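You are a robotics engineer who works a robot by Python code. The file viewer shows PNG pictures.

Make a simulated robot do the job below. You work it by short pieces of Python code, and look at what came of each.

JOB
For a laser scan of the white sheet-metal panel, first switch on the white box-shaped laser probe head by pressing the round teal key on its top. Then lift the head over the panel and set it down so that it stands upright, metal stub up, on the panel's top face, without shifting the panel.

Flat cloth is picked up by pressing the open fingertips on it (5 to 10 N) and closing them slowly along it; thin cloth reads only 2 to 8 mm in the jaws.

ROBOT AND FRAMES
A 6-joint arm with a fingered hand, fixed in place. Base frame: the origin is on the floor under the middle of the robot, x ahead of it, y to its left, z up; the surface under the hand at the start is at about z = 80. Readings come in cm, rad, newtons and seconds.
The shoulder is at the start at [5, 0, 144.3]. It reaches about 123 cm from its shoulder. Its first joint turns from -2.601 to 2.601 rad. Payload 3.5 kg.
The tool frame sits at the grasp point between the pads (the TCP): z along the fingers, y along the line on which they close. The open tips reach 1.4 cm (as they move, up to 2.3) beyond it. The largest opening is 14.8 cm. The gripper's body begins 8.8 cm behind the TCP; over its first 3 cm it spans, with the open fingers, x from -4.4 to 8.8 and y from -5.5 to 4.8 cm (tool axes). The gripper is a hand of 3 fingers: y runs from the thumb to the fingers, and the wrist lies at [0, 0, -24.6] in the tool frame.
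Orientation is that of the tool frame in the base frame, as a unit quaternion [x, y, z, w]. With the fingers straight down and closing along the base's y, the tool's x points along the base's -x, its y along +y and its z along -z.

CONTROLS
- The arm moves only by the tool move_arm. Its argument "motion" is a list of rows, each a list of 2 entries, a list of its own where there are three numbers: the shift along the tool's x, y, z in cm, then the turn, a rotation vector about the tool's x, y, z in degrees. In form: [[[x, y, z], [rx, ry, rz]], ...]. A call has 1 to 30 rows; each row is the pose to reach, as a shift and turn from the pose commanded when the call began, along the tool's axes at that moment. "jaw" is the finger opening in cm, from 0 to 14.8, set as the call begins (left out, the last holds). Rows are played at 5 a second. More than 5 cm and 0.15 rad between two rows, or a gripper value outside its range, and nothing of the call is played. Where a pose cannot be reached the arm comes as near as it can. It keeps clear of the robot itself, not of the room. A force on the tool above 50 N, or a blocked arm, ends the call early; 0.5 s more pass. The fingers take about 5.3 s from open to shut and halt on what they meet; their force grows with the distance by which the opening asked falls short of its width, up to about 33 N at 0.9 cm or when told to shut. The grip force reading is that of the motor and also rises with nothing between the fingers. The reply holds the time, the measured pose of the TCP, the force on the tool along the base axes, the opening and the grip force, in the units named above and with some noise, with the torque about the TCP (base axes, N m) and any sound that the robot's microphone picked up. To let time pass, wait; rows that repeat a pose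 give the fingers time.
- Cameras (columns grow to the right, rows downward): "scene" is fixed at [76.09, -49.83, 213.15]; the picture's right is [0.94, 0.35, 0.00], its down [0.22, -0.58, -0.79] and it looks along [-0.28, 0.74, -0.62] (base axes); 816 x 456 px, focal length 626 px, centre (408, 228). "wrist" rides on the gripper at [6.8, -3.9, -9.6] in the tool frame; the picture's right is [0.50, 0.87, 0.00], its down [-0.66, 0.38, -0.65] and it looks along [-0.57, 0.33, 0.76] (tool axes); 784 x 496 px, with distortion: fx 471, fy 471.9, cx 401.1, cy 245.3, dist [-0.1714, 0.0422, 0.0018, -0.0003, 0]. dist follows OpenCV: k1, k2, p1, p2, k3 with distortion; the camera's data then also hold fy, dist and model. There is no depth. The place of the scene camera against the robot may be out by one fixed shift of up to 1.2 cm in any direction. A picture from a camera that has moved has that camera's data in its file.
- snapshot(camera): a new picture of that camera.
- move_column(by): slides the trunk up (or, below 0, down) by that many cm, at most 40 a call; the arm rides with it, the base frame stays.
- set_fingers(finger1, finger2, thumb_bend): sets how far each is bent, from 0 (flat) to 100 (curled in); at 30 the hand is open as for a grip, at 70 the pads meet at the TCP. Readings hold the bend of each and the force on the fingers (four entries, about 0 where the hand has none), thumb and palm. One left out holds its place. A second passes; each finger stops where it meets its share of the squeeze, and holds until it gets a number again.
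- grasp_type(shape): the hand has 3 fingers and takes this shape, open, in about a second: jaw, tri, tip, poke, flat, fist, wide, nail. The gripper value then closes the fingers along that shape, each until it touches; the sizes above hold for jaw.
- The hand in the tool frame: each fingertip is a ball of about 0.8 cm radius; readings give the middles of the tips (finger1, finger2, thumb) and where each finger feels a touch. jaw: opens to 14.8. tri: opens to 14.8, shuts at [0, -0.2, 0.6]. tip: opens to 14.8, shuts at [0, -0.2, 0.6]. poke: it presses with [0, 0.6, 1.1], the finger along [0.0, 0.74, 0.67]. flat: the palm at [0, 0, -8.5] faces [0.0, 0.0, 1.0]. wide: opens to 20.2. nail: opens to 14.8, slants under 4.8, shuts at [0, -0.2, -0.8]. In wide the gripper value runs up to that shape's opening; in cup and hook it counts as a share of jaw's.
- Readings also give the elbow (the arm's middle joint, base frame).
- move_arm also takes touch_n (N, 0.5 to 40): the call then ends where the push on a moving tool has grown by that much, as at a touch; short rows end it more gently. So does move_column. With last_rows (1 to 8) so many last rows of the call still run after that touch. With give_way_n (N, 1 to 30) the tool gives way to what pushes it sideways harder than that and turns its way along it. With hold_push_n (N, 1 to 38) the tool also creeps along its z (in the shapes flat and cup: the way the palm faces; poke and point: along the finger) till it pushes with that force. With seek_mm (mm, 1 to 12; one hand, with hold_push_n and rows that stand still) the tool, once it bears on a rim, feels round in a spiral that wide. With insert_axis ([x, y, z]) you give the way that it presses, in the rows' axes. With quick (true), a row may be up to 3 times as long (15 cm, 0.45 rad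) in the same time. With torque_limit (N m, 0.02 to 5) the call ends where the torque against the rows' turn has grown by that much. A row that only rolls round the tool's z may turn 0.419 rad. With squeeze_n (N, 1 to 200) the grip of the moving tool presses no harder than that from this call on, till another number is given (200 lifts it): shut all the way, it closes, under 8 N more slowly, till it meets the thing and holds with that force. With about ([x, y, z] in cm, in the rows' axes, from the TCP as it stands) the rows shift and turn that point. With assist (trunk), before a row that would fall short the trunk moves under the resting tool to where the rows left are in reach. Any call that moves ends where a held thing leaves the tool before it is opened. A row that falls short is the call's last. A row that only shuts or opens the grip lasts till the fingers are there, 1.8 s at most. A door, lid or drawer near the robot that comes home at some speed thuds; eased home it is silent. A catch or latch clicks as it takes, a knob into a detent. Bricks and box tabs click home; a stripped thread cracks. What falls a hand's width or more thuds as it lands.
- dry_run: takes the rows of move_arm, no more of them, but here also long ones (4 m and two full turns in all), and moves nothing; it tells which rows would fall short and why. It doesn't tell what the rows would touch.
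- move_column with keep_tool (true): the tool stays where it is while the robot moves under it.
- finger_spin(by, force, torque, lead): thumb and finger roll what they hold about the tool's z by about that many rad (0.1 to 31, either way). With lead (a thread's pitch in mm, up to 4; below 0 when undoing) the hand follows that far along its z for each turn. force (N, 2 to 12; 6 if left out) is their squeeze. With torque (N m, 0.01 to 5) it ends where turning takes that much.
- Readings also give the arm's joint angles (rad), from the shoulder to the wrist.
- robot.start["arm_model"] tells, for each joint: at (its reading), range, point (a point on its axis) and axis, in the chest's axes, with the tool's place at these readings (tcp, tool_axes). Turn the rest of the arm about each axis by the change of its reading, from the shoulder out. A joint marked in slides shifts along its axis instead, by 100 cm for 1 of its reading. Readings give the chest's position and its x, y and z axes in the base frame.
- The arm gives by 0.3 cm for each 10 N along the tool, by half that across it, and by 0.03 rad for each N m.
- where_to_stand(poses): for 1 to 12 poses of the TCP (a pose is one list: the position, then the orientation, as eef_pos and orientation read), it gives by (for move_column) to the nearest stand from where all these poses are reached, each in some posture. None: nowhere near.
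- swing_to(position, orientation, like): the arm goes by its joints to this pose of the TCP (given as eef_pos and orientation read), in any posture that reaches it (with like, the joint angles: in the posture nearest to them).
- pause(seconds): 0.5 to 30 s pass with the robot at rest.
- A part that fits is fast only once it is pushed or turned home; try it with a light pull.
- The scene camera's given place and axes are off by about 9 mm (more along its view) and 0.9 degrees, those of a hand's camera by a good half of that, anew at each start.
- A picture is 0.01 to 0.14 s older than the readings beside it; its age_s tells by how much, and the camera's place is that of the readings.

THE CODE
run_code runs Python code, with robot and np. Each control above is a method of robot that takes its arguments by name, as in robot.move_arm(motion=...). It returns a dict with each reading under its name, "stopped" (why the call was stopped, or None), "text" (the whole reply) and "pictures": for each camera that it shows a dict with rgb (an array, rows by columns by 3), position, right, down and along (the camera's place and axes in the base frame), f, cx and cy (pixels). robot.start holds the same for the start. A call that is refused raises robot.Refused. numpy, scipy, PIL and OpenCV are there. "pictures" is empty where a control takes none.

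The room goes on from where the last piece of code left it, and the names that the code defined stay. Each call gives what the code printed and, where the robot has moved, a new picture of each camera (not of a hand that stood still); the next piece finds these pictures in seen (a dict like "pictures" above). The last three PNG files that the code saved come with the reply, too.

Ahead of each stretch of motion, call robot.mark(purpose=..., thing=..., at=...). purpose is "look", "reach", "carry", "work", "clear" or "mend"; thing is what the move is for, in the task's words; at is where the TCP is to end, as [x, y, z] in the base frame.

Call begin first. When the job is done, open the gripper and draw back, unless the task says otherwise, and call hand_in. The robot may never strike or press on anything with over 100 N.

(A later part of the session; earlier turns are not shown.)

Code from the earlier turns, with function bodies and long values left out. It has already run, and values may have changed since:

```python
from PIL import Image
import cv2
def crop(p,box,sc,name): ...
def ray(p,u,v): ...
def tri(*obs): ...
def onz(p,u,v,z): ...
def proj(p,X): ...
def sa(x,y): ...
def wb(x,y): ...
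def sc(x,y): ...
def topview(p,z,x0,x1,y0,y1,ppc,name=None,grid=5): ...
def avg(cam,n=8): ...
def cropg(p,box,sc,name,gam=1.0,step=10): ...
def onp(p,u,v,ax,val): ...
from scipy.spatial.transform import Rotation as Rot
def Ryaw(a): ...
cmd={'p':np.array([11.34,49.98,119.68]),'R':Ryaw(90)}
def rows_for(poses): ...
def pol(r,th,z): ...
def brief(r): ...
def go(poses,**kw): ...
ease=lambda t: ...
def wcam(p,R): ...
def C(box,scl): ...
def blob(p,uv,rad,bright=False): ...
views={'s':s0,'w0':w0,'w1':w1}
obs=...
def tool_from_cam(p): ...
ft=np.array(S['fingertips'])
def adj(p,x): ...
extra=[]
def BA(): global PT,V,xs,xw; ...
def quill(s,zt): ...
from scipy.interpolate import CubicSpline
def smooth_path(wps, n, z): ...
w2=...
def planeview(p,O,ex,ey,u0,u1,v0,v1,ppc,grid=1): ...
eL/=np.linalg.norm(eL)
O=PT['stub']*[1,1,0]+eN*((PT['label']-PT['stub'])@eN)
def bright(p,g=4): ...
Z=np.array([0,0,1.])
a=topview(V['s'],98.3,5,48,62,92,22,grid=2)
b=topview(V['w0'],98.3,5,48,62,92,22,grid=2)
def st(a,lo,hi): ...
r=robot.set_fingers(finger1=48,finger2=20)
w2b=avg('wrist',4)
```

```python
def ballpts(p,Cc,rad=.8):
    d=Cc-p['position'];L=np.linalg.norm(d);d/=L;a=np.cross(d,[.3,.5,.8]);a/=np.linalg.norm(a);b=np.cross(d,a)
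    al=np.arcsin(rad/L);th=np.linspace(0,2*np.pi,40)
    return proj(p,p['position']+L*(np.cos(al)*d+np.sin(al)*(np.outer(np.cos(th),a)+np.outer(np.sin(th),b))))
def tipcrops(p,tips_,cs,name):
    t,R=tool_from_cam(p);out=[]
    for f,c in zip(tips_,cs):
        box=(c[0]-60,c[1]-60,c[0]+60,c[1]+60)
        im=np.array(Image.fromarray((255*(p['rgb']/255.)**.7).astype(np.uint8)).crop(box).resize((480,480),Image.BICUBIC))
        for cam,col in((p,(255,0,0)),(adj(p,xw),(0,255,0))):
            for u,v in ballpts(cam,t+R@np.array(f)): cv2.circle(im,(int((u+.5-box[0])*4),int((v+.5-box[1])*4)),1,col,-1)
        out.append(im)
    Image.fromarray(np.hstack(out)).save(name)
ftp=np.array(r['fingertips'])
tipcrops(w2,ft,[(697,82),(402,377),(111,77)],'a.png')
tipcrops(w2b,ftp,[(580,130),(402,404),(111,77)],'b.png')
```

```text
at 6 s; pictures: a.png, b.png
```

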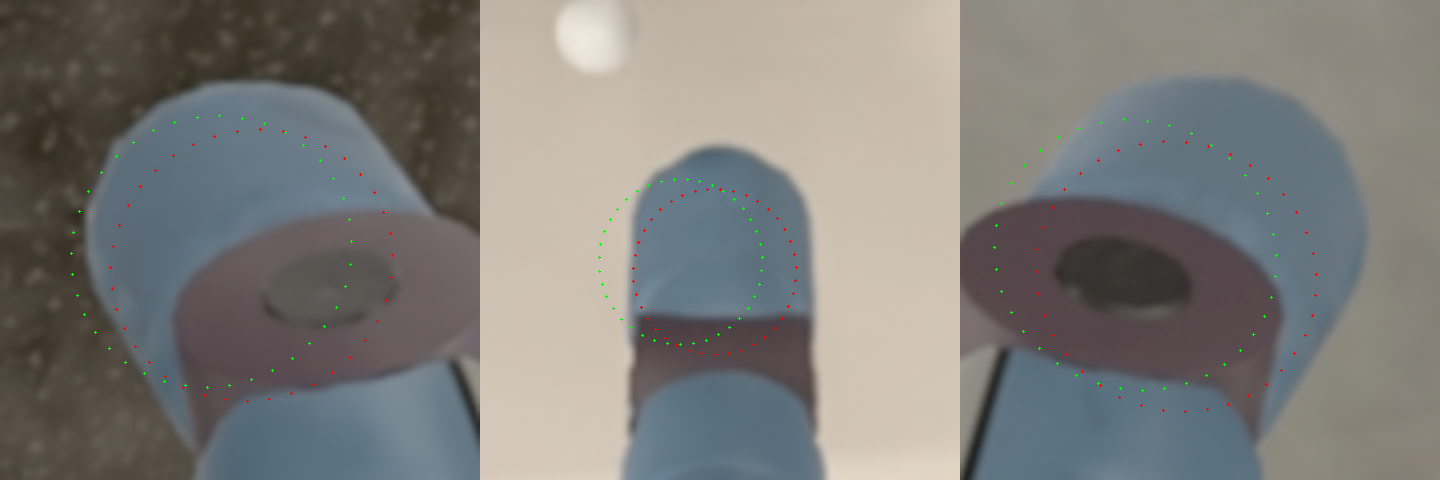

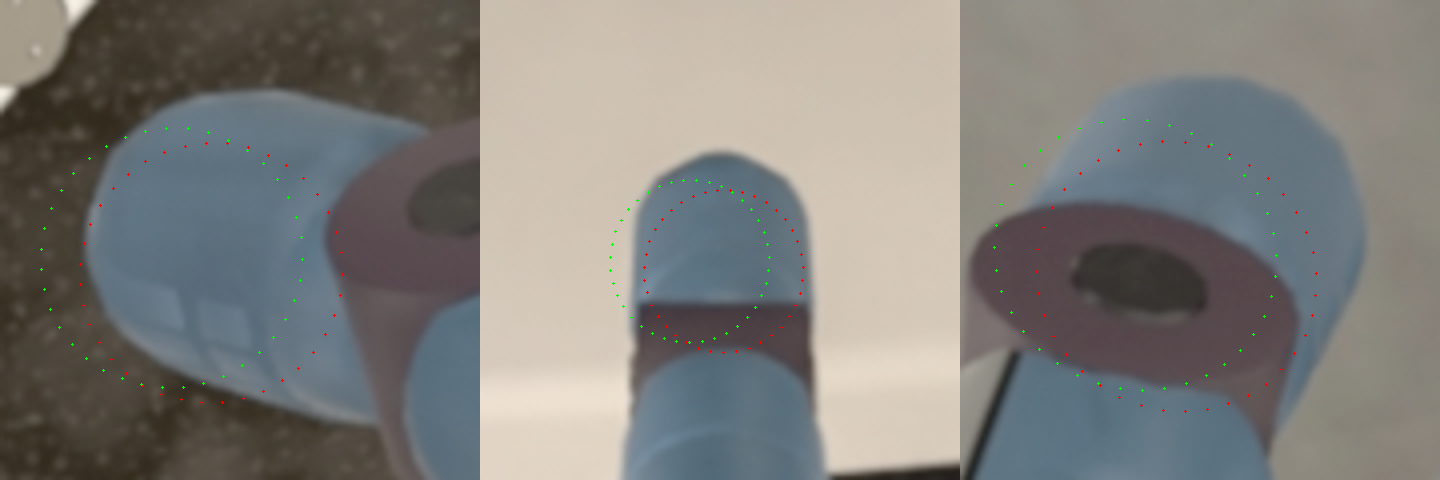

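```python
t2,R2=tool_from_cam(w2)
def ex1(x,Vv,P):
    uv=proj(Vv['w2'],t2+np.array([[7.1,4.1,.8],[-7.1,4.1,.8],[0,-8.2,.8]])@R2.T)
    return np.array([(uv[1,0]-402.3)/1.0,((uv[0,0]+uv[2,0])/2-405)/2.5])
extra[:]=[ex1]
BA()
cmd['p']=np.array([52.45,55.68,119.75]);cmd['R']=Ryaw(49.8)
def go(poses,**kw):
    r=robot.move_arm(motion=rows_for(poses),**kw)
    if r['stopped'] is None and 'out of reach' not in r['text']: cmd['p']=np.array(poses[-1][0],float);cmd['R']=poses[-1][1];r['ok']=True
    else: cmd['p']=np.array(r['eef_pos']);cmd['R']=Rot.from_quat(r['orientation']);r['ok']=False
    print(r['text']);return r
def col(by,**kw):
    r=robot.move_column(by=by,**kw);cmd['p']=np.array([*cmd['p'][:2],r['chest position'][2]-24.57]);print(r['text']);return r
def line(p,yaw,n):
    p0=cmd['p'].copy();R0_=cmd['R'];dv=(R0_.inv()*Ryaw(yaw)).as_rotvec();out=[]
    for t in np.linspace(0,1,n+1)[1:]:
        q=p0+(np.array(p)-p0)*ease(t);q[2]=p[2];out.append((q,R0_*Rot.from_rotvec(dv*ease(t))))
    return out
T=PT['key']-Ryaw(49.8).apply(ftp[0]);print('TCP over key',T)
r=go(line([T[0],T[1],119.66],49.8,7))
if r['ok']:
    r=col(-22);s3=avg('scene');w3=avg('wrist')
```

```text
rms 0.5266328742997901 xs [-1.    0.31  2.78  0.62 -0.19  0.  ] xw [-0.27  0.17 -0.08 -0.06  0.78  0.01]
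key [56.38 67.67 89.02] [0.14 0.15 0.3 ] [0.2, 0.1, 0.4, 0.3]
stub [59.8  64.36 93.47] [0.14 0.13 0.29] [0.4, 0.3, 0.3, 0.4]
lcd [63.19 61.25 88.69] [0.13 0.14 0.3 ] [0.1, 0.3, 0.5, 0.2]
label [56.77 62.68 83.65] [0.16 0.16 0.31] [0.1, 0.3, 0.4]
ins [60.28 46.36 79.3 ] [0.12 0.13 0.32] [0.2, 0.1, 0.4, 0.3]
h00 [21.32 61.69 81.97] [0.18 0.15 0.29] [0.3, 0.2, 0.3]
h50 [33.95 61.7  81.83] [0.17 0.15 0.28] [0.0, 0.1, 0.1]
h30 [28.92 61.76 81.76] [0.17 0.15 0.28] [0.0, 0.2, 0.2]
h10 [23.86 61.71 81.84] [0.18 0.15 0.27] [0.1, 0.2, 0.2]
h05 [21.4  74.43 81.76] [0.21 0.22 0.33] [0.1, 0.5, 0.5]
h15 [23.92 74.45 81.75] [0.2  0.21 0.33] [0.1, 0.3, 0.2]
h54 [33.97 71.79 81.86] [0.19 0.19 0.31] [0.2, 0.2, 0.3]
ptip [43.34 66.97 93.03] [0.15 0.14 0.26] [0.2, 0.3, 0.5]
pnotch [41.4  67.63 94.26] [0.16 0.15 0.29] [1.1, 0.6, 0.1]
phole [13.1  77.34 98.53] [0.18 0.24 0.3 ] [0.3, 0.2]
pside [30.24 69.67 95.33] [0.16 0.15 0.25] [0.2, 0.3, 0.2]
ball [87.28 46.16 93.35] [0.16 0.14 0.32] [0.2, 0.4, 0.6]
sc_tl [62.97 56.89 87.05] [0.16 0.13 0.34] [0.3, 0.3, 0.1]
sc_ml [62.62 57.31 84.66] [0.16 0.14 0.35] [0.3, 0.3, 0.4]
sc_bl [59.72 59.93 82.02] [0.16 0.15 0.36] [0.3, 0.3, 0.1]
sc_br [53.36 65.8  82.15] [0.17 0.17 0.32] [0.3, 0.5, 0.1]
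sc_mr [52.93 66.44 84.56] [0.17 0.16 0.31] [0.2, 0.1, 0.1]
sc_tr [52.87 66.37 87.13] [0.17 0.16 0.3 ] [0.3, 0.5, 0.2]
TCP over key [58.09423182 63.03632887 89.64762517]
time: 7.8
eef_pos: [58.0, 63.01, 119.76]
orientation: [0.344, 0.939, 0.0, 0.0]
contact_force: [0.5, -0.5, 0.7]
moment: [0.0, 0.0, -0.02]
gripper_width: 9.89
grasp_force: 0.0
shape: fingers
bend: [48.0, 20.0, 31.0]
finger forces: [0.1, 0.0, 0.0, 0.1, 0.0, 0.0]
fingertips: [[4.18, 2.41, 0.66], [-8.04, 4.68, 0.03], [-0.02, -8.2, 0.62]]
joint angles: [-0.871, 0.0, 0.192, 0.192, 0.0, -1.571, 0.002]
elbow: [51.79, 55.33, 144.47]
joints allow a turn about the tool's z of: [0.0, 0.0]
trunk travel left (down, up): [-95.8, 1.2]
chest position: [-0.04, 0.02, 144.23]
chest axes: [[1.0, 0.0, 0.0001], [0.0, 1.0, -0.0001], [-0.0001, 0.0001, 1.0]]
time: 10.6
eef_pos: [58.0, 63.02, 97.73]
orientation: [0.344, 0.939, 0.0, 0.0]
contact_force: [-0.3, 0.1, 0.1]
moment: [0.01, 0.04, -0.01]
gripper_width: 9.89
grasp_force: 0.1
shape: fingers
bend: [48.0, 20.0, 31.0]
finger forces: [0.0, 0.1, 0.0, 0.0, 0.0, 0.0]
fingertips: [[4.18, 2.41, 0.66], [-8.04, 4.68, 0.03], [-0.02, -8.2, 0.62]]
joint angles: [-0.871, 0.0, 0.192, 0.192, 0.002, -1.571, 0.002]
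elbow: [51.5, 55.09, 122.33]
trunk travel left (down, up): [-73.8, 23.2]
chest position: [0.04, 0.01, 122.16]
chest axes: [[1.0, 0.0, 0.0], [0.0, 1.0, -0.0001], [0.0, 0.0001, 1.0]]
at 11 s; pictures: scene, wrist
```

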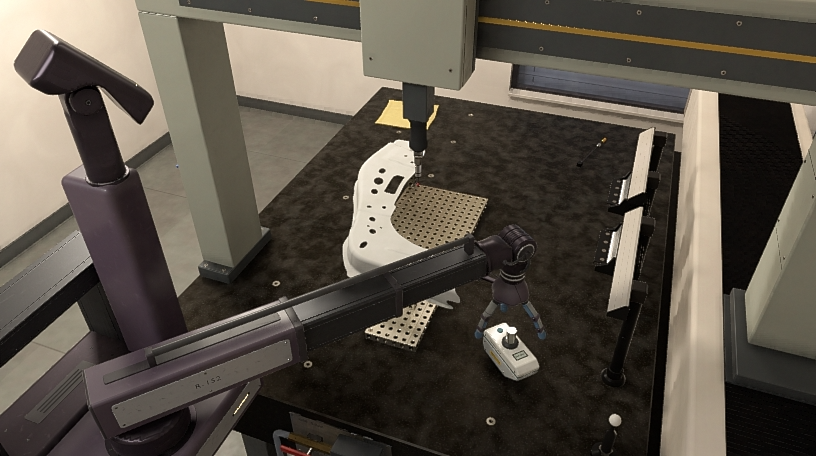

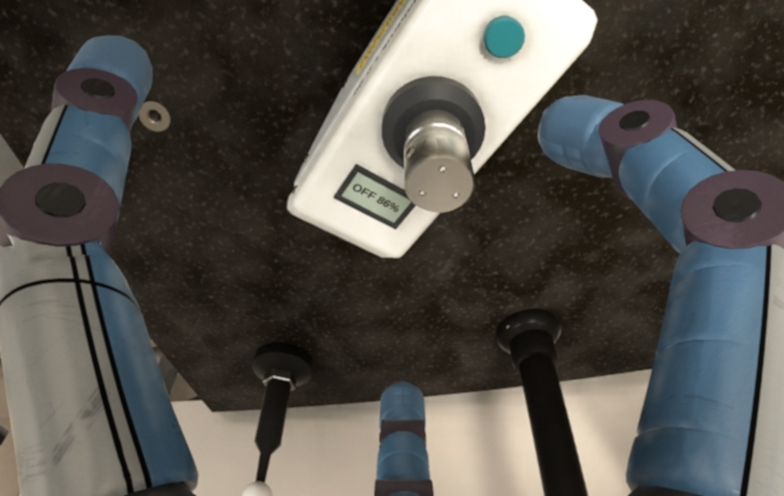

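```python
def teal(p,c,rad):
    a=p['rgb'].astype(int);yy,xx=np.mgrid[:a.shape[0],:a.shape[1]]
    m=(a[...,1]-a[...,0]>45)&((xx-c[0])**2+(yy-c[1])**2<rad**2);return (xx[m].mean(),yy[m].mean())
views['w3']=w3
obs['key']['w3']=teal(w3,(504,37),30);print(obs['key']['w3'])
obs['ins']['w3']=(155,117)
cropg(w3,(280,0,600,270),3.5,'a.png')
```

```text
(np.float64(504.1776649746193), np.float64(36.524534686971236))
at 11 s; pictures: a.png
```

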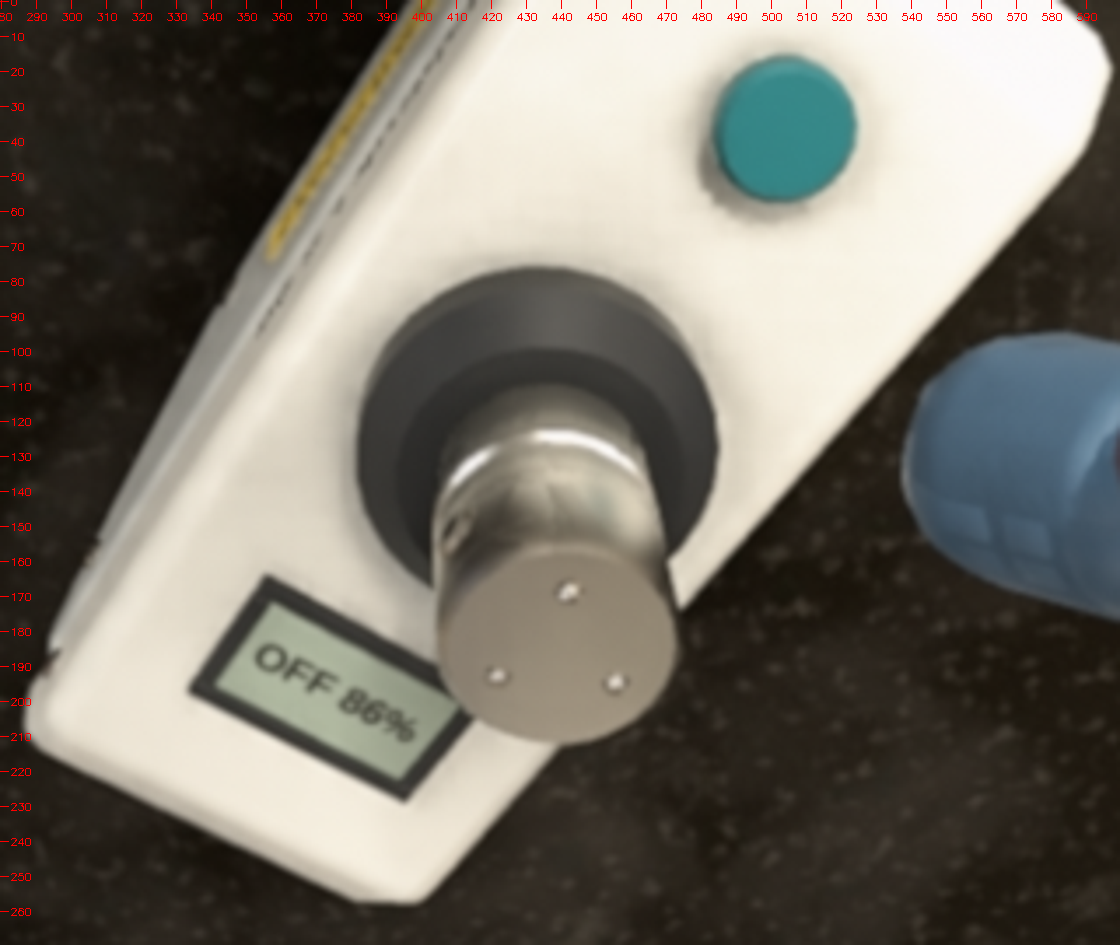

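```python
K=C((280,0),3.5)
obs['key']['w3']=K(788,133);obs['stub']['w3']=K(560,648)
def diag(a,b,c,d):
    h=lambda p:np.array([*p,1.]);x=np.cross(np.cross(h(a),h(c)),np.cross(h(b),h(d)));return x[:2]/x[2]
obs['lcd']['w3']=K(*diag((266,573),(484,695),(406,803),(187,691)))
BA()
t3,R3=tool_from_cam(w3);ftp=np.array(r['fingertips']);print('tips',t3+ftp@R3.T,'key in tool',R3.T@(PT['key']-t3))
```

```text
rms 0.5451912292064715 xs [-1.36  0.08  2.98  0.53 -0.05 -0.03] xw [-0.16  0.45 -0.09  0.07  0.43 -0.14]
key [56.45 67.41 89.26] [0.13 0.06 0.23] [0.2, 0.2, 0.3, 0.6, 0.2]
stub [59.83 64.14 93.71] [0.13 0.05 0.21] [0.5, 0.3, 0.4, 0.1, 0.2]
lcd [63.21 61.01 88.96] [0.13 0.06 0.22] [0.2, 0.1, 0.5, 0.4, 0.2]
label [56.86 62.44 83.92] [0.15 0.1  0.25] [0.1, 0.3, 0.4]
ins [60.34 46.14 79.63] [0.1  0.07 0.22] [0.2, 0.1, 0.6, 0.6, 0.2]
h00 [21.52 61.53 82.15] [0.13 0.12 0.27] [0.2, 0.3, 0.3]
h50 [34.11 61.5  82.05] [0.14 0.1  0.24] [0.0, 0.0, 0.0]
h30 [29.1  61.57 81.97] [0.13 0.11 0.25] [0.0, 0.2, 0.2]
h10 [24.05 61.54 82.04] [0.13 0.12 0.25] [0.1, 0.2, 0.3]
h05 [21.61 74.2  81.93] [0.15 0.18 0.31] [0.1, 0.4, 0.5]
h15 [24.13 74.22 81.91] [0.15 0.18 0.3 ] [0.1, 0.3, 0.2]
h54 [34.14 71.55 82.06] [0.16 0.15 0.27] [0.1, 0.3, 0.3]
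ptip [43.45 66.79 93.23] [0.14 0.11 0.23] [0.1, 0.4, 0.5]
pnotch [41.5  67.45 94.47] [0.15 0.11 0.26] [1.0, 0.6, 0.1]
phole [13.29 77.18 98.65] [0.15 0.23 0.3 ] [0.4, 0.3]
pside [30.4  69.52 95.49] [0.14 0.15 0.25] [0.3, 0.5, 0.4]
ball [87.24 45.97 93.65] [0.15 0.1  0.24] [0.1, 0.7, 1.2]
sc_tl [62.98 56.67 87.38] [0.16 0.08 0.27] [0.2, 0.3, 0.1]
sc_ml [62.62 57.08 85.01] [0.16 0.08 0.27] [0.2, 0.2, 0.2]
sc_bl [59.73 59.67 82.36] [0.15 0.09 0.29] [0.3, 0.4, 0.1]
sc_br [53.46 65.54 82.41] [0.16 0.11 0.25] [0.4, 0.5, 0.1]
sc_mr [53.03 66.2  84.8 ] [0.16 0.11 0.25] [0.3, 0.1, 0.2]
sc_tr [52.96 66.14 87.36] [0.16 0.11 0.24] [0.4, 0.5, 0.2]
tips [[56.48355503 67.65202163 96.82208899]
 [67.29940994 61.52423715 97.43759248]
 [52.86970143 56.82791402 96.84745863]] key in tool [4.03994768 2.20177212 8.22291295]
at 11 s; pictures: none, as the robot has not moved
```

```python
robot.mark(purpose='work',thing='round teal key',at=[58.0,63.0,90.7])
r=col(-7.05,touch_n=6)
```

```text
time: 15.6
eef_pos: [58.06, 63.04, 90.91]
orientation: [0.345, 0.939, 0.005, -0.004]
contact_force: [0.9, -1.2, 7.5]
moment: [0.36, 0.15, -0.01]
gripper_width: 9.91
grasp_force: 4.3
shape: fingers
bend: [48.0, 20.0, 31.0]
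finger forces: [8.0, 0.0, 0.0, 0.0, 0.1, 0.1]
fingertips: [[4.22, 2.42, 0.69], [-8.04, 4.68, 0.03], [-0.02, -8.2, 0.62]]
touch: [[4.39, 2.32, 1.55], -, -]
joint angles: [-0.867, 0.0, 0.19, 0.19, 0.01, -1.564, 0.0]
elbow: [51.79, 54.96, 115.21]
trunk travel left (down, up): [-66.9, 30.1]
chest position: [-0.01, -0.04, 115.48]
chest axes: [[1.0, -0.0002, 0.0005], [0.0002, 1.0, 0.0006], [-0.0005, -0.0006, 1.0]]
heard: click
stopped: the force on the tool changed by as much as was asked; the commanded pose is now the measured one
at 16 s; pictures: scene, wrist
```

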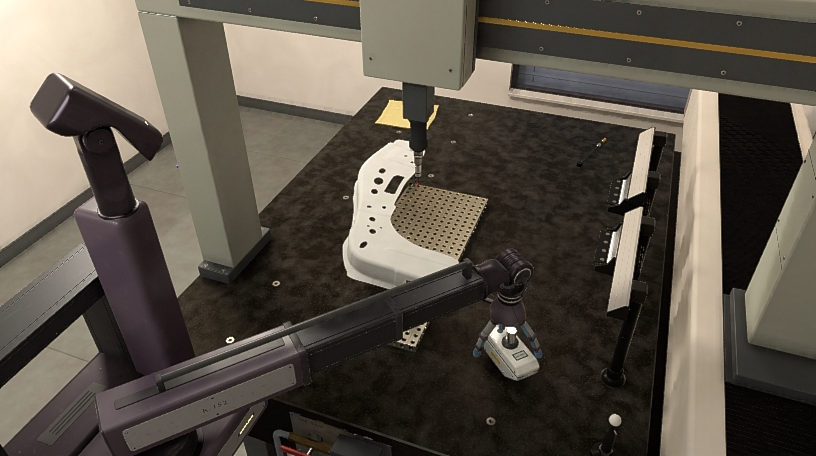

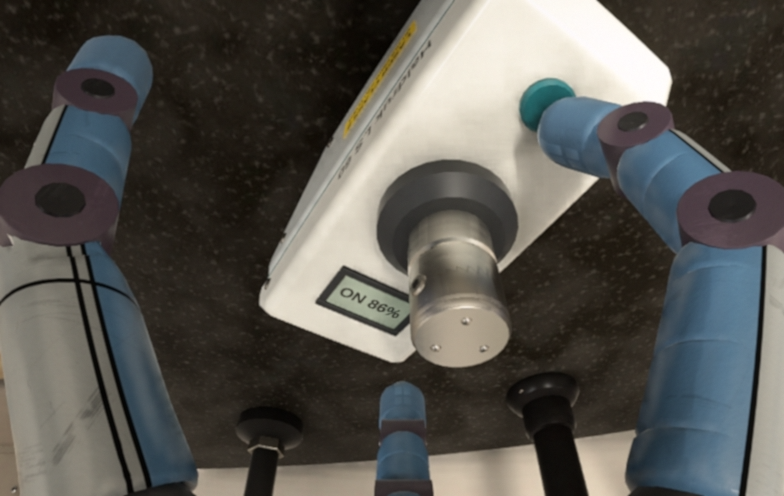

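```python
eL=PT['key']-PT['lcd'];eL[2]=0;eL/=np.linalg.norm(eL);e2=PT['sc_tr']-PT['sc_tl'];print(np.degrees(np.arctan2(eL[1],eL[0])),np.degrees(np.arctan2(e2[1],e2[0])))
yawG=46.8;eN=np.array([np.cos(np.radians(yawG)),np.sin(np.radians(yawG)),0]);eL=np.array([-eN[1],eN[0],0])
Gp=PT['stub']+1.35*eN;print(Gp)
robot.mark(purpose='reach',thing='laser probe head',at=[float(Gp[0]),float(Gp[1]),86.4])
r=col(2.2)
d=robot.dry_run(motion=[[[0,0,0],[0,0,0]]]);print(d['text'])
print(np.array(r['eef_pos'])+Rot.from_quat(r['orientation']).apply(r['fingertips']))
```

```text
136.52539004022668 136.59178344844497
[60.75464366 65.12615943 93.70857779]
time: 16.5
eef_pos: [58.03, 62.94, 93.05]
orientation: [0.344, 0.939, 0.0, 0.0]
contact_force: [-0.6, -0.4, 0.0]
moment: [0.0, 0.0, 0.02]
gripper_width: 10.03
grasp_force: 0.0
shape: fingers
bend: [47.0, 20.0, 31.0]
finger forces: [0.0, 0.1, 0.0, 0.0, 0.0, 0.0]
fingertips: [[4.28, 2.54, 0.62], [-8.04, 4.68, 0.03], [-0.02, -8.2, 0.62]]
joint angles: [-0.869, 0.0, 0.192, 0.192, 0.002, -1.571, 0.002]
elbow: [51.66, 55.4, 117.64]
trunk travel left (down, up): [-69.1, 27.9]
chest position: [0.04, -0.0, 117.65]
chest axes: [[1.0, 0.0002, 0.0001], [-0.0002, 1.0, -0.0002], [-0.0001, 0.0002, 1.0]]
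every row is in reach
fingertips at the last pose, as now bent (base frame): [[56.4, 67.7, 92.5], [67.3, 61.4, 93.1], [52.8, 56.7, 92.5]]
[[56.40372618 67.64374675 92.43      ]
 [67.19052301 61.31863694 93.02      ]
 [52.74810637 56.66767988 92.43      ]]
at 16 s; pictures: scene, wrist
```

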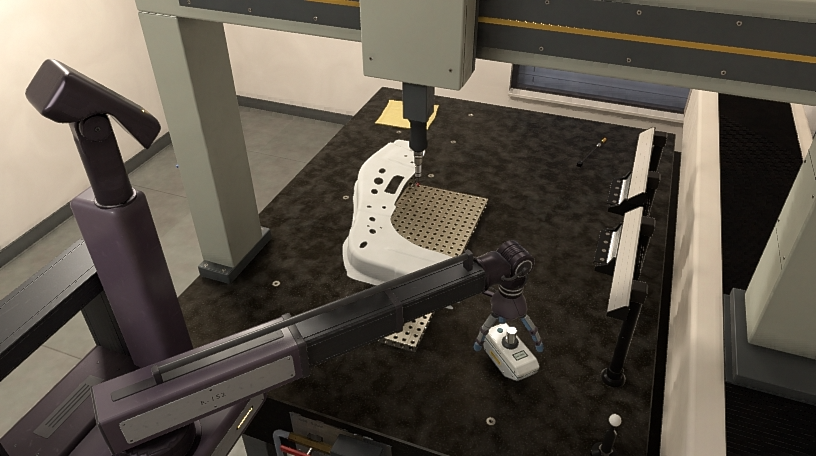

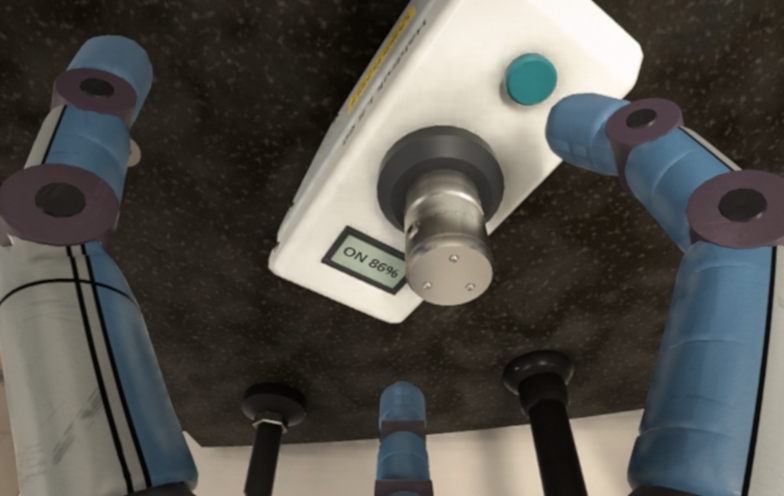

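```python
cmd['p']=np.array([58.05,63.0,93.1]);cmd['R']=Ryaw(49.8)
r=go(line([Gp[0],Gp[1],93.08],46.6,6),jaw=14.0)
w4=avg('wrist');s4=avg('scene')
cropg(w4,(200,0,600,340),3,'a.png')
t4,R4=tool_from_cam(w4);print(t4)
q=adj(w4,xw);print(proj(q,[PT['key'],PT['stub'],PT['lcd']]))
Image.fromarray(planeview(q,[t4[0],t4[1],89.1],R4[:,0]*-1,R4[:,1],-10,10,-8,6,50)).save('b.png')
```

```text
time: 18.1
eef_pos: [60.83, 65.21, 93.07]
orientation: [0.37, 0.929, 0.0, -0.001]
contact_force: [0.8, -0.6, -0.2]
moment: [-0.04, 0.01, 0.01]
gripper_width: 13.9
grasp_force: 0.0
shape: jaw
bend: [32.0, 32.0, 33.0]
finger forces: [0.1, 0.1, 0.0, 0.1, 0.0, 0.1]
fingertips: [[6.82, 3.87, 0.57], [-6.81, 3.86, 0.56], [-0.02, -7.8, 0.63]]
joint angles: [-0.862, 0.0, 0.209, 0.209, 0.003, -1.571, 0.049]
elbow: [54.19, 57.28, 117.49]
joints allow a turn about the tool's z of: [2.967, -2.967]
trunk travel left (down, up): [-69.1, 27.9]
chest position: [0.05, -0.0, 117.64]
chest axes: [[1.0, 0.0, 0.0], [0.0, 1.0, -0.0002], [0.0, 0.0002, 1.0]]
[60.8673516  65.20864612 92.93901969]
[[445.00066361  -3.43241901]
 [352.03435463 209.49583068]
 [308.45826141 220.97723499]]
at 18 s; pictures: scene, wrist, a.png, b.png
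```

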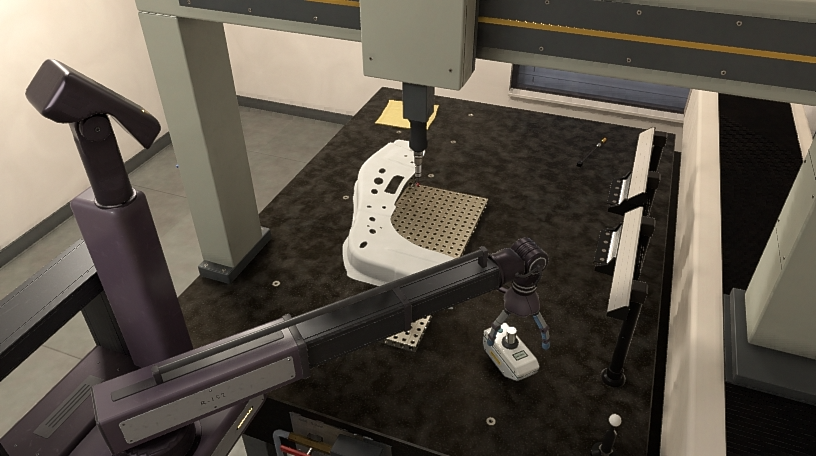

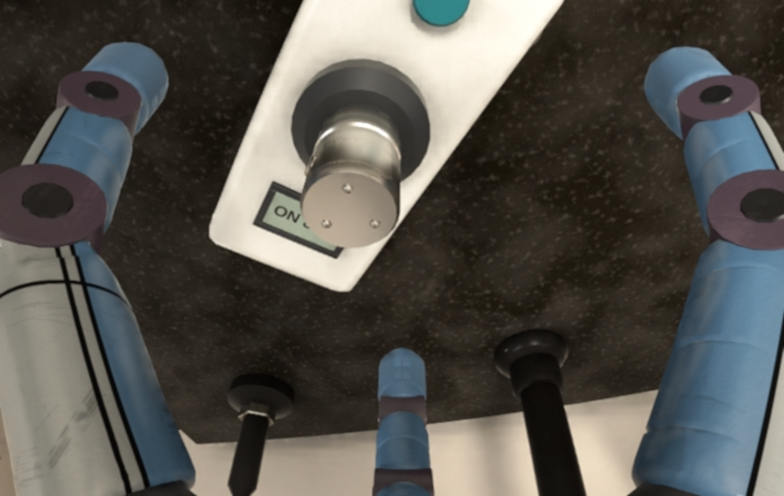

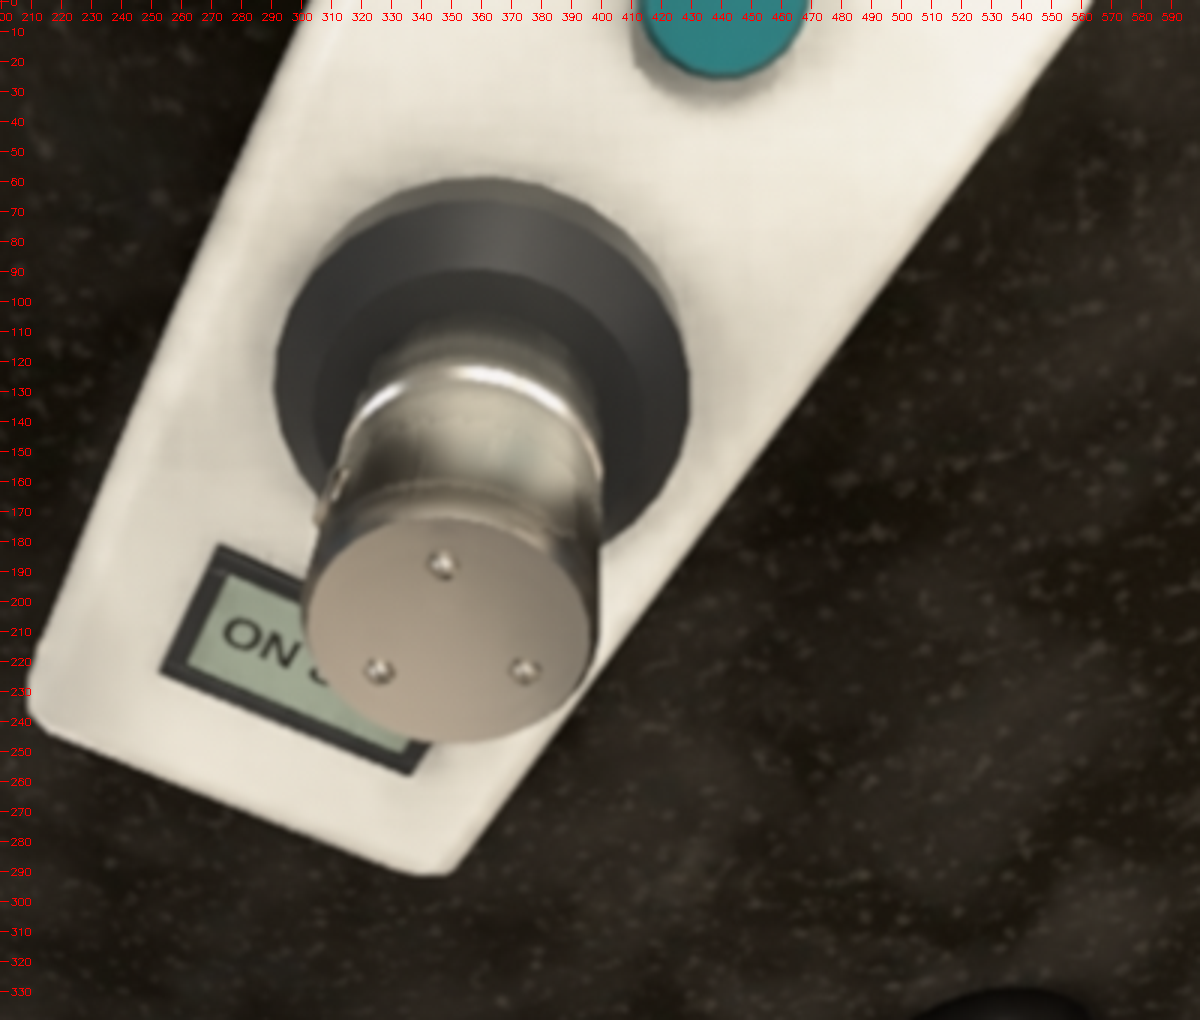

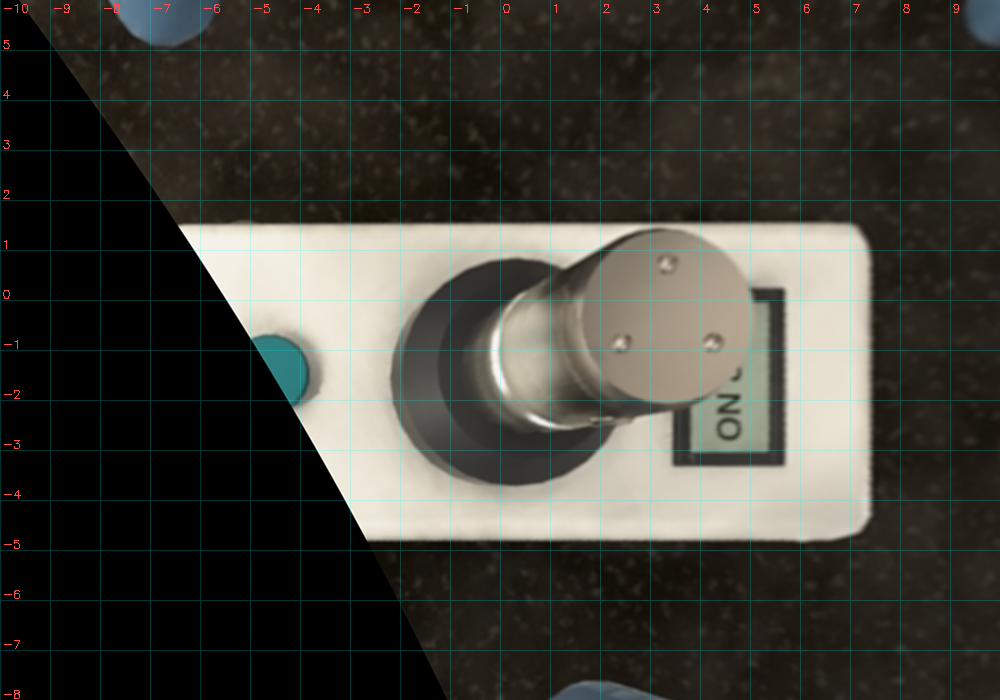

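```python
r=col(-6.55,touch_n=4)
if r['stopped'] is None:
    r=robot.move_arm(motion=[[[0,0,0],[0,0,0]]]*5,jaw=8.0);print(r['text'])
```

```text
time: 22.6
eef_pos: [60.82, 65.23, 86.66]
orientation: [0.37, 0.929, 0.0, -0.001]
contact_force: [0.4, -0.6, 0.0]
moment: [0.01, -0.01, -0.02]
gripper_width: 13.9
grasp_force: 0.0
shape: jaw
bend: [32.0, 32.0, 33.0]
finger forces: [0.0, 0.1, 0.1, 0.0, 0.0, 0.1]
fingertips: [[6.82, 3.87, 0.57], [-6.81, 3.86, 0.56], [-0.02, -7.8, 0.63]]
joint angles: [-0.862, 0.0, 0.209, 0.209, 0.003, -1.571, 0.049]
elbow: [54.34, 57.56, 111.21]
trunk travel left (down, up): [-62.6, 34.4]
chest position: [-0.08, 0.01, 111.06]
chest axes: [[1.0, 0.0, 0.0], [0.0, 1.0, -0.0002], [0.0, 0.0002, 1.0]]
time: 25.4
eef_pos: [60.82, 65.22, 86.66]
orientation: [0.371, 0.929, 0.0, -0.002]
contact_force: [-1.3, -0.7, 0.8]
mean force: [-0.01, 0.06, -0.02]
moment: [-0.03, -0.04, 0.02]
gripper_width: 8.11
grasp_force: 10.3
shape: jaw
bend: [52.0, 52.0, 45.0]
finger forces: [5.5, 4.8, 0.0, 0.0, 10.3, 0.0]
fingertips: [[3.58, 2.07, 0.47], [-3.68, 2.08, 0.59], [0.03, -5.65, 0.56]]
touch: [[3.61, 1.51, 0.47], [-3.58, 1.51, 0.6], [0.02, -5.1, 0.57]]
joint angles: [-0.862, 0.0, 0.209, 0.209, 0.003, -1.571, 0.049]
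elbow: [54.01, 57.52, 111.05]
joints allow a turn about the tool's z of: [2.967, -2.967]
trunk travel left (down, up): [-62.6, 34.4]
chest position: [-0.08, 0.01, 111.07]
chest axes: [[1.0, 0.0, 0.0], [0.0, 1.0, -0.0002], [0.0, 0.0002, 1.0]]
at 25 s; pictures: scene, wrist
```

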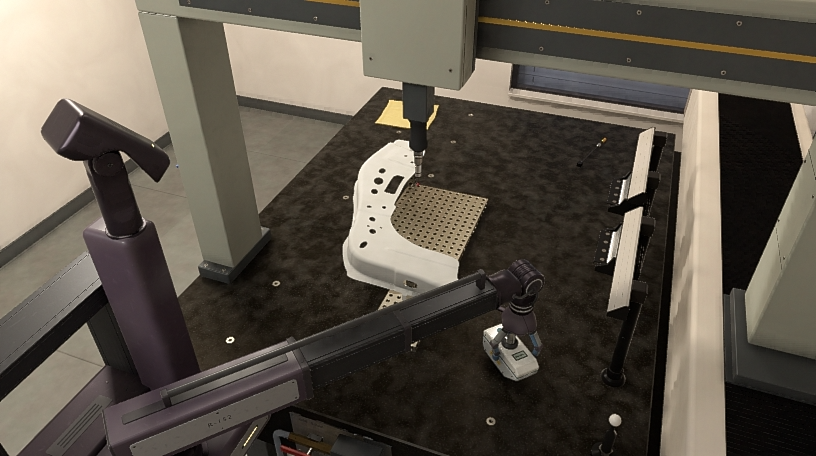

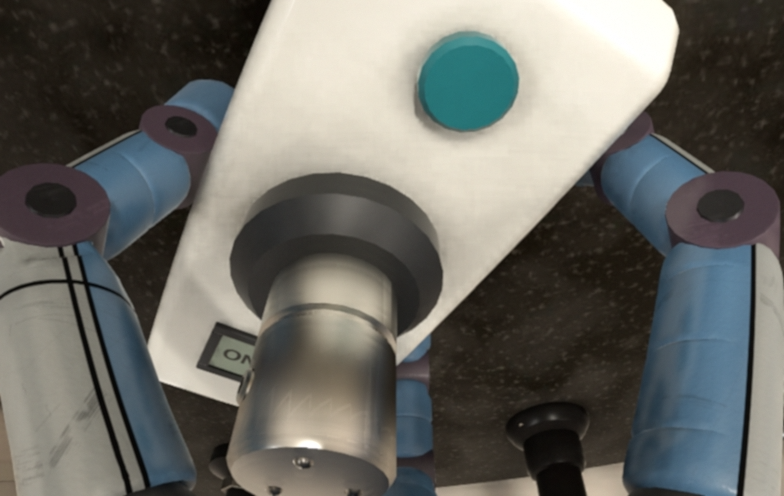

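```python
r=robot.move_arm(motion=[[[0,0,0],[0,0,0]]]*2,jaw=7.3);print(r['text'])
w5=avg('wrist',4)
```

```text
time: 26.4
eef_pos: [60.86, 65.26, 86.65]
orientation: [0.369, 0.929, 0.002, -0.001]
contact_force: [1.2, 0.6, -0.1]
mean force: [0.01, 0.29, 0.03]
moment: [0.06, -0.09, -0.01]
gripper_width: 7.56
grasp_force: 10.7
shape: jaw
bend: [57.0, 57.0, 45.0]
finger forces: [7.8, 7.9, 0.0, 0.0, 15.0, 0.0]
fingertips: [[2.79, 1.91, 0.44], [-2.83, 1.97, 0.37], [-0.02, -5.92, 0.5]]
touch: [[2.89, 1.38, 0.41], [-2.76, 1.45, 0.37], [0.05, -5.3, 0.52]]
joint angles: [-0.862, 0.0, 0.209, 0.209, 0.003, -1.567, 0.049]
elbow: [54.01, 57.52, 111.05]
joints allow a turn about the tool's z of: [2.967, -2.967]
trunk travel left (down, up): [-62.6, 34.4]
chest position: [-0.07, 0.02, 111.07]
chest axes: [[1.0, 0.0, -0.0001], [0.0, 1.0, -0.0003], [0.0001, 0.0003, 1.0]]
at 26 s; pictures: scene, wrist
```

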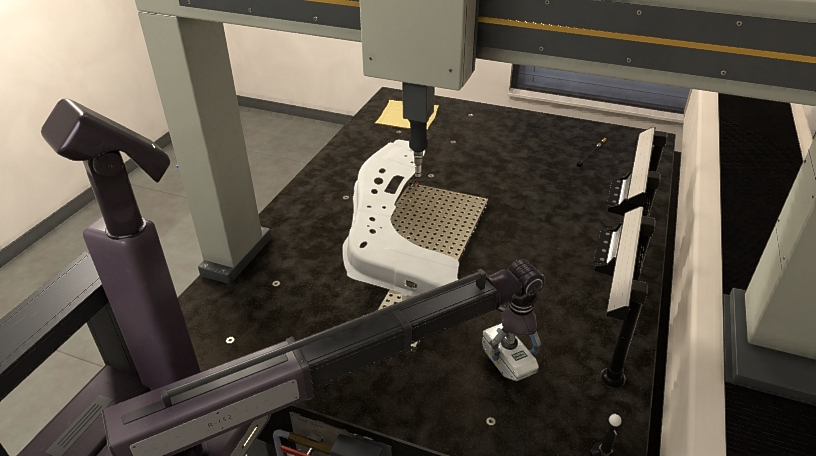

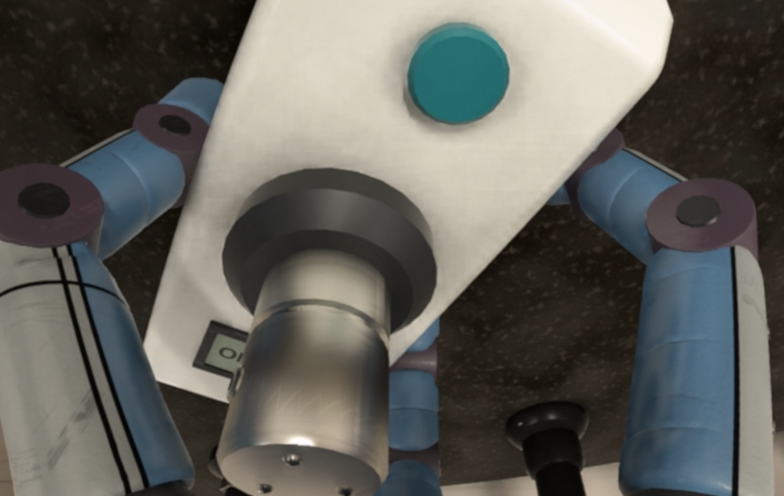

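```python
robot.mark(purpose='carry',thing='laser probe head',at=[20.6,79.6,105.6])
r=col(3)
w6=avg('wrist',4)
print(teal(w5,(460,73),80),teal(w6,(460,73),90))
```

```text
time: 27.6
eef_pos: [60.76, 65.19, 89.59]
orientation: [0.369, 0.929, 0.002, -0.001]
contact_force: [-0.2, -0.1, -4.2]
moment: [0.07, -0.07, -0.02]
gripper_width: 7.71
grasp_force: 14.9
shape: jaw
bend: [56.0, 56.0, 45.0]
finger forces: [8.8, 8.7, 0.0, 0.1, 17.4, 0.0]
fingertips: [[2.96, 1.85, 0.47], [-3.04, 1.83, 0.55], [0.01, -5.81, 0.67]]
touch: [[3.05, 1.31, 0.49], [-3.01, 1.31, 0.47], [0.03, -5.21, 0.45]]
joint angles: [-0.862, 0.0, 0.208, 0.208, 0.003, -1.569, 0.049]
elbow: [54.1, 57.22, 114.31]
trunk travel left (down, up): [-65.6, 31.4]
chest position: [0.09, -0.02, 114.09]
chest axes: [[1.0, 0.0, -0.0002], [0.0, 1.0, -0.0005], [0.0002, 0.0005, 1.0]]
(np.float64(458.47955801104973), np.float64(73.77237569060773)) (np.float64(457.835688047471), np.float64(73.02825656965244))
at 28 s; pictures: scene, wrist
```

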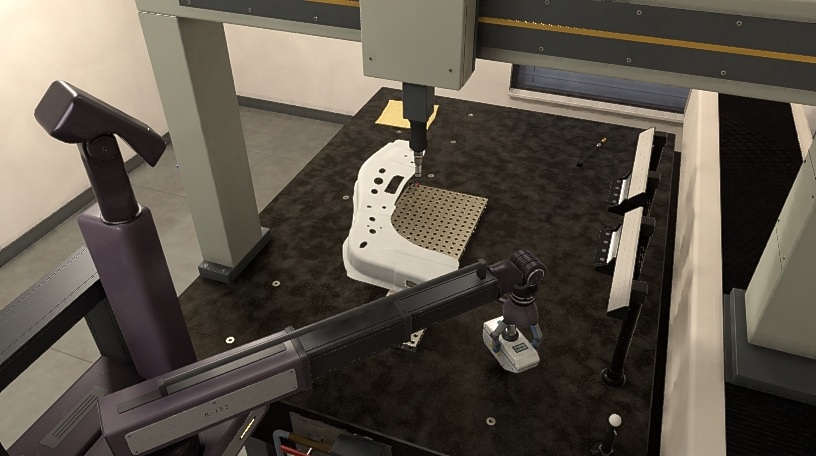

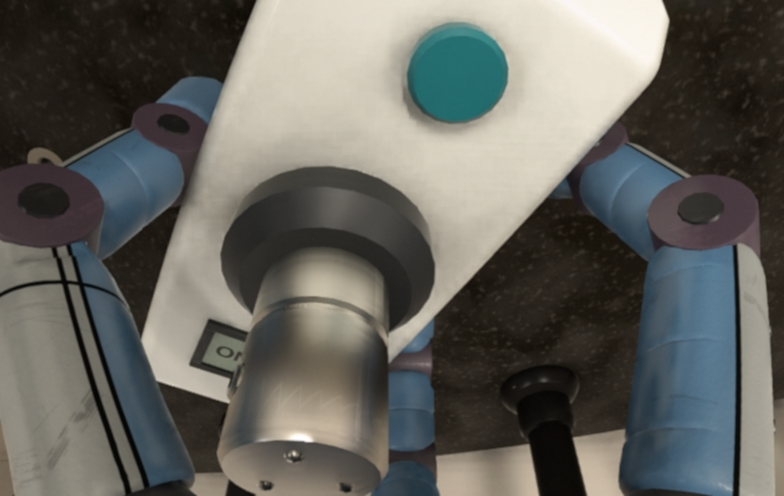

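```python
r=col(19.5)
quill(V['s'],PT['ins'][2])
d=robot.dry_run(motion=[[[0,0,0],[0,0,0]]]);print(d['text'])
print(np.array(r['eef_pos'])+Rot.from_quat(r['orientation']).apply(r['fingertips']),cmd['p'])
def timed_path(wps,n,z,wr=1.3,ramp=.11):
    P=np.array([[*pol(r_,t_,z)[:2],y_] for r_,t_,y_ in wps])
    d=np.r_[0,np.cumsum(np.linalg.norm(np.diff(P[:,:2],axis=0),axis=1))]
    cs=CubicSpline(d,P,bc_type='natural');dd=np.linspace(0,d[-1],600);q=cs(dd)
    rr=np.hypot(q[:,0]-5,q[:,1]);th=np.arctan2(q[:,1],q[:,0]-5)
    c=np.r_[0,np.cumsum(np.hypot(wr*np.diff(rr),rr[1:]*np.diff(th)))]
    t=(np.arange(n)+.5)/n;v=np.minimum(1,np.minimum(t,1-t)/ramp);u=np.cumsum(v)/v.sum()
    return [(np.array([a[0],a[1],z]),Ryaw(a[2])) for a in cs(np.interp(u*c[-1],c,dd))]
p=cmd['p'];r0=np.hypot(p[0]-5,p[1]);t0=np.degrees(np.arctan2(p[1],p[0]-5));print(r0,t0)
path=timed_path([(r0,t0,46.6),(70,51,52),(59,55.5,60),(54.5,65.3,70),(59,75,78),(69,78.6,84),(81.2,79,87)],30,p[2])
Q=np.array([34.5,63.5]);pr=r0;pp=p
for q,R in path:
    rr=np.hypot(q[0]-5,q[1]);a=np.array([5,0]);u=(q[:2]-a)/rr;tt=np.clip((Q-a)@u,0,rr)
    print(q.round(1),'dr',round(rr-pr,2),'step',round(np.linalg.norm(q-pp),2),'arm-quill',round(np.linalg.norm(a+u*tt-Q),1));pr=rr;pp=q
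print(robot.dry_run(motion=rows_for(path))['text'])
```

```text
time: 30.1
eef_pos: [60.74, 65.13, 109.13]
orientation: [0.369, 0.929, 0.002, -0.001]
contact_force: [0.0, 0.2, -4.5]
moment: [0.08, -0.1, 0.01]
gripper_width: 7.71
grasp_force: 14.9
shape: jaw
bend: [56.0, 56.0, 45.0]
finger forces: [8.8, 8.8, 0.0, 0.0, 17.5, 0.0]
fingertips: [[2.96, 1.85, 0.47], [-3.04, 1.83, 0.55], [0.01, -5.81, 0.67]]
touch: [[2.96, 1.31, 0.61], [-2.99, 1.22, 0.46], [-0.05, -5.33, 0.49]]
joint angles: [-0.862, 0.0, 0.208, 0.208, 0.003, -1.569, 0.049]
elbow: [54.4, 57.25, 133.62]
trunk travel left (down, up): [-85.1, 11.9]
chest position: [-0.06, 0.05, 133.7]
chest axes: [[1.0, 0.0, -0.0001], [0.0, 1.0, -0.0003], [0.0001, 0.0003, 1.0]]
carriage [ 44.24  58.98 159.11] [ 24.46  58.98 159.07] tip [ 34.35  63.76 132.33]
every row is in reach
fingertips at the last pose, as now bent (base frame): [[59.9, 68.5, 108.5], [64.2, 64.4, 108.5], [56.8, 60.9, 108.4]]
[[ 59.8559168   68.50886535 108.67539485]
 [ 64.20692247  64.37782021 108.57531617]
 [ 56.74593708  60.91334098 108.44272416]] [ 60.75464366  65.12615943 109.13      ]
85.73212310217835 49.43309763194577
[ 60.5  64.9 109.1] dr -0.39 step 0.39 arm-quill 18.9
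[ 59.7  64.  109.1] dr -1.16 step 1.16 arm-quill 18.8
[ 58.3  62.7 109.1] dr -1.93 step 1.94 arm-quill 18.6
[ 56.4  60.9 109.1] dr -2.54 step 2.56 arm-quill 18.4
[ 54.6  59.2 109.1] dr -2.54 step 2.56 arm-quill 18.2
[ 52.7  57.4 109.1] dr -2.54 step 2.56 arm-quill 17.9
[ 50.7  55.8 109.1] dr -2.53 step 2.57 arm-quill 17.5
[ 48.7  54.1 109.1] dr -2.52 step 2.57 arm-quill 16.9
[ 46.6  52.6 109.1] dr -2.5 step 2.59 arm-quill 16.3
[ 44.5  51.2 109.1] dr -2.47 step 2.61 arm-quill 15.8
[ 42.1  49.9 109.1] dr -2.4 step 2.65 arm-quill 15.6
[ 39.6  48.9 109.1] dr -2.29 step 2.72 arm-quill 15.4
[ 36.8  48.3 109.1] dr -2.07 step 2.83 arm-quill 15.4
[ 33.9  48.1 109.1] dr -1.73 step 2.98 arm-quill 15.4
[ 30.7  48.5 109.1] dr -1.21 step 3.15 arm-quill 15.4
[ 27.6  49.6 109.1] dr -0.43 step 3.28 arm-quill 15.5
[ 24.8  51.3 109.1] dr 0.5 step 3.28 arm-quill 15.6
[ 22.6  53.5 109.1] dr 1.27 step 3.13 arm-quill 15.6
[ 20.9  55.9 109.1] dr 1.8 step 2.95 arm-quill 15.6
[ 19.7  58.4 109.1] dr 2.15 step 2.79 arm-quill 15.7
[ 19.   61.  109.1] dr 2.35 step 2.68 arm-quill 15.7
[ 18.7  63.6 109.1] dr 2.46 step 2.61 arm-quill 15.8
[ 18.6  66.2 109.1] dr 2.51 step 2.58 arm-quill 16.1
[ 18.7  68.7 109.1] dr 2.53 step 2.56 arm-quill 16.5
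[ 19.   71.3 109.1] dr 2.54 step 2.56 arm-quill 16.7
[ 19.3  73.8 109.1] dr 2.55 step 2.55 arm-quill 16.8
[ 19.8  76.3 109.1] dr 2.55 step 2.55 arm-quill 16.9
[ 20.2  78.2 109.1] dr 1.93 step 1.93 arm-quill 16.9
[ 20.4  79.3 109.1] dr 1.16 step 1.16 arm-quill 16.8
[ 20.5  79.7 109.1] dr 0.39 step 0.39 arm-quill 16.8
would fall short: row 16, 17, 18, 19, 21, 25, 26, 27 (row 16: the arm can't take that pose from this posture; short by 1.1 cm and 0.017 rad; another posture of the arm reaches the last pose; with assist the robot looks for a place from which the rows are in reach)
fingertips at the last pose, as now bent (base frame): [[17.6, 81.7, 108.7], [23.6, 81.4, 108.6], [20.2, 74.0, 108.5]]
at 30 s; pictures: scene, wrist
```

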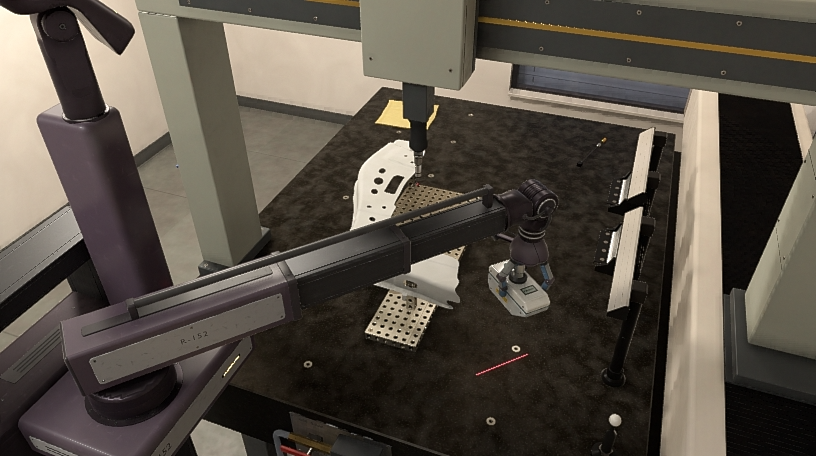

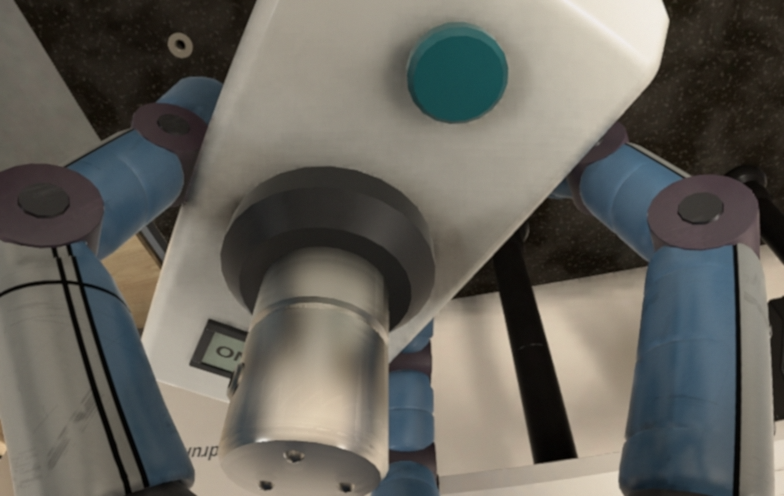

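```python
key='fingertips at the last pose, as now bent (base frame)'
def dr(rows): return robot.dry_run(motion=rows)
b=np.array(dr([[[0,0,0],[0,0,0]]])[key]).mean(0)
ax=[(np.array(dr([[list(e*300.),[0,0,0]]])[key]).mean(0)-b)/300 for e in np.eye(3)]
print(np.array(ax).round(4))
rows=rows_for(path)
for dz in(-.2,-.1,0,.1,.2,.3):
    print(dz,dr([[[a[0],a[1],a[2]+dz*min(1,(i+1)/15)],b_] for i,(a,b_) in enumerate(rows)])['text'].split('\n')[0][:170])
```

```text
Traceback (most recent call last):
  File "code27", line 5, in <module>
    ax=[(np.array(dr([[list(e*300.),[0,0,0]]])[key]).mean(0)-b)/300 for e in np.eye(3)]
                  ~~^^^^^^^^^^^^^^^^^^^^^^^^^^
  File "code27", line 3, in dr
    def dr(rows): return robot.dry_run(motion=rows)
                         ~~~~~~~~~~~~~^^^^^^^^^^^^^
Refused: 300.0 is not a number from -150 to 150
at 30 s; pictures: scene, wrist
```

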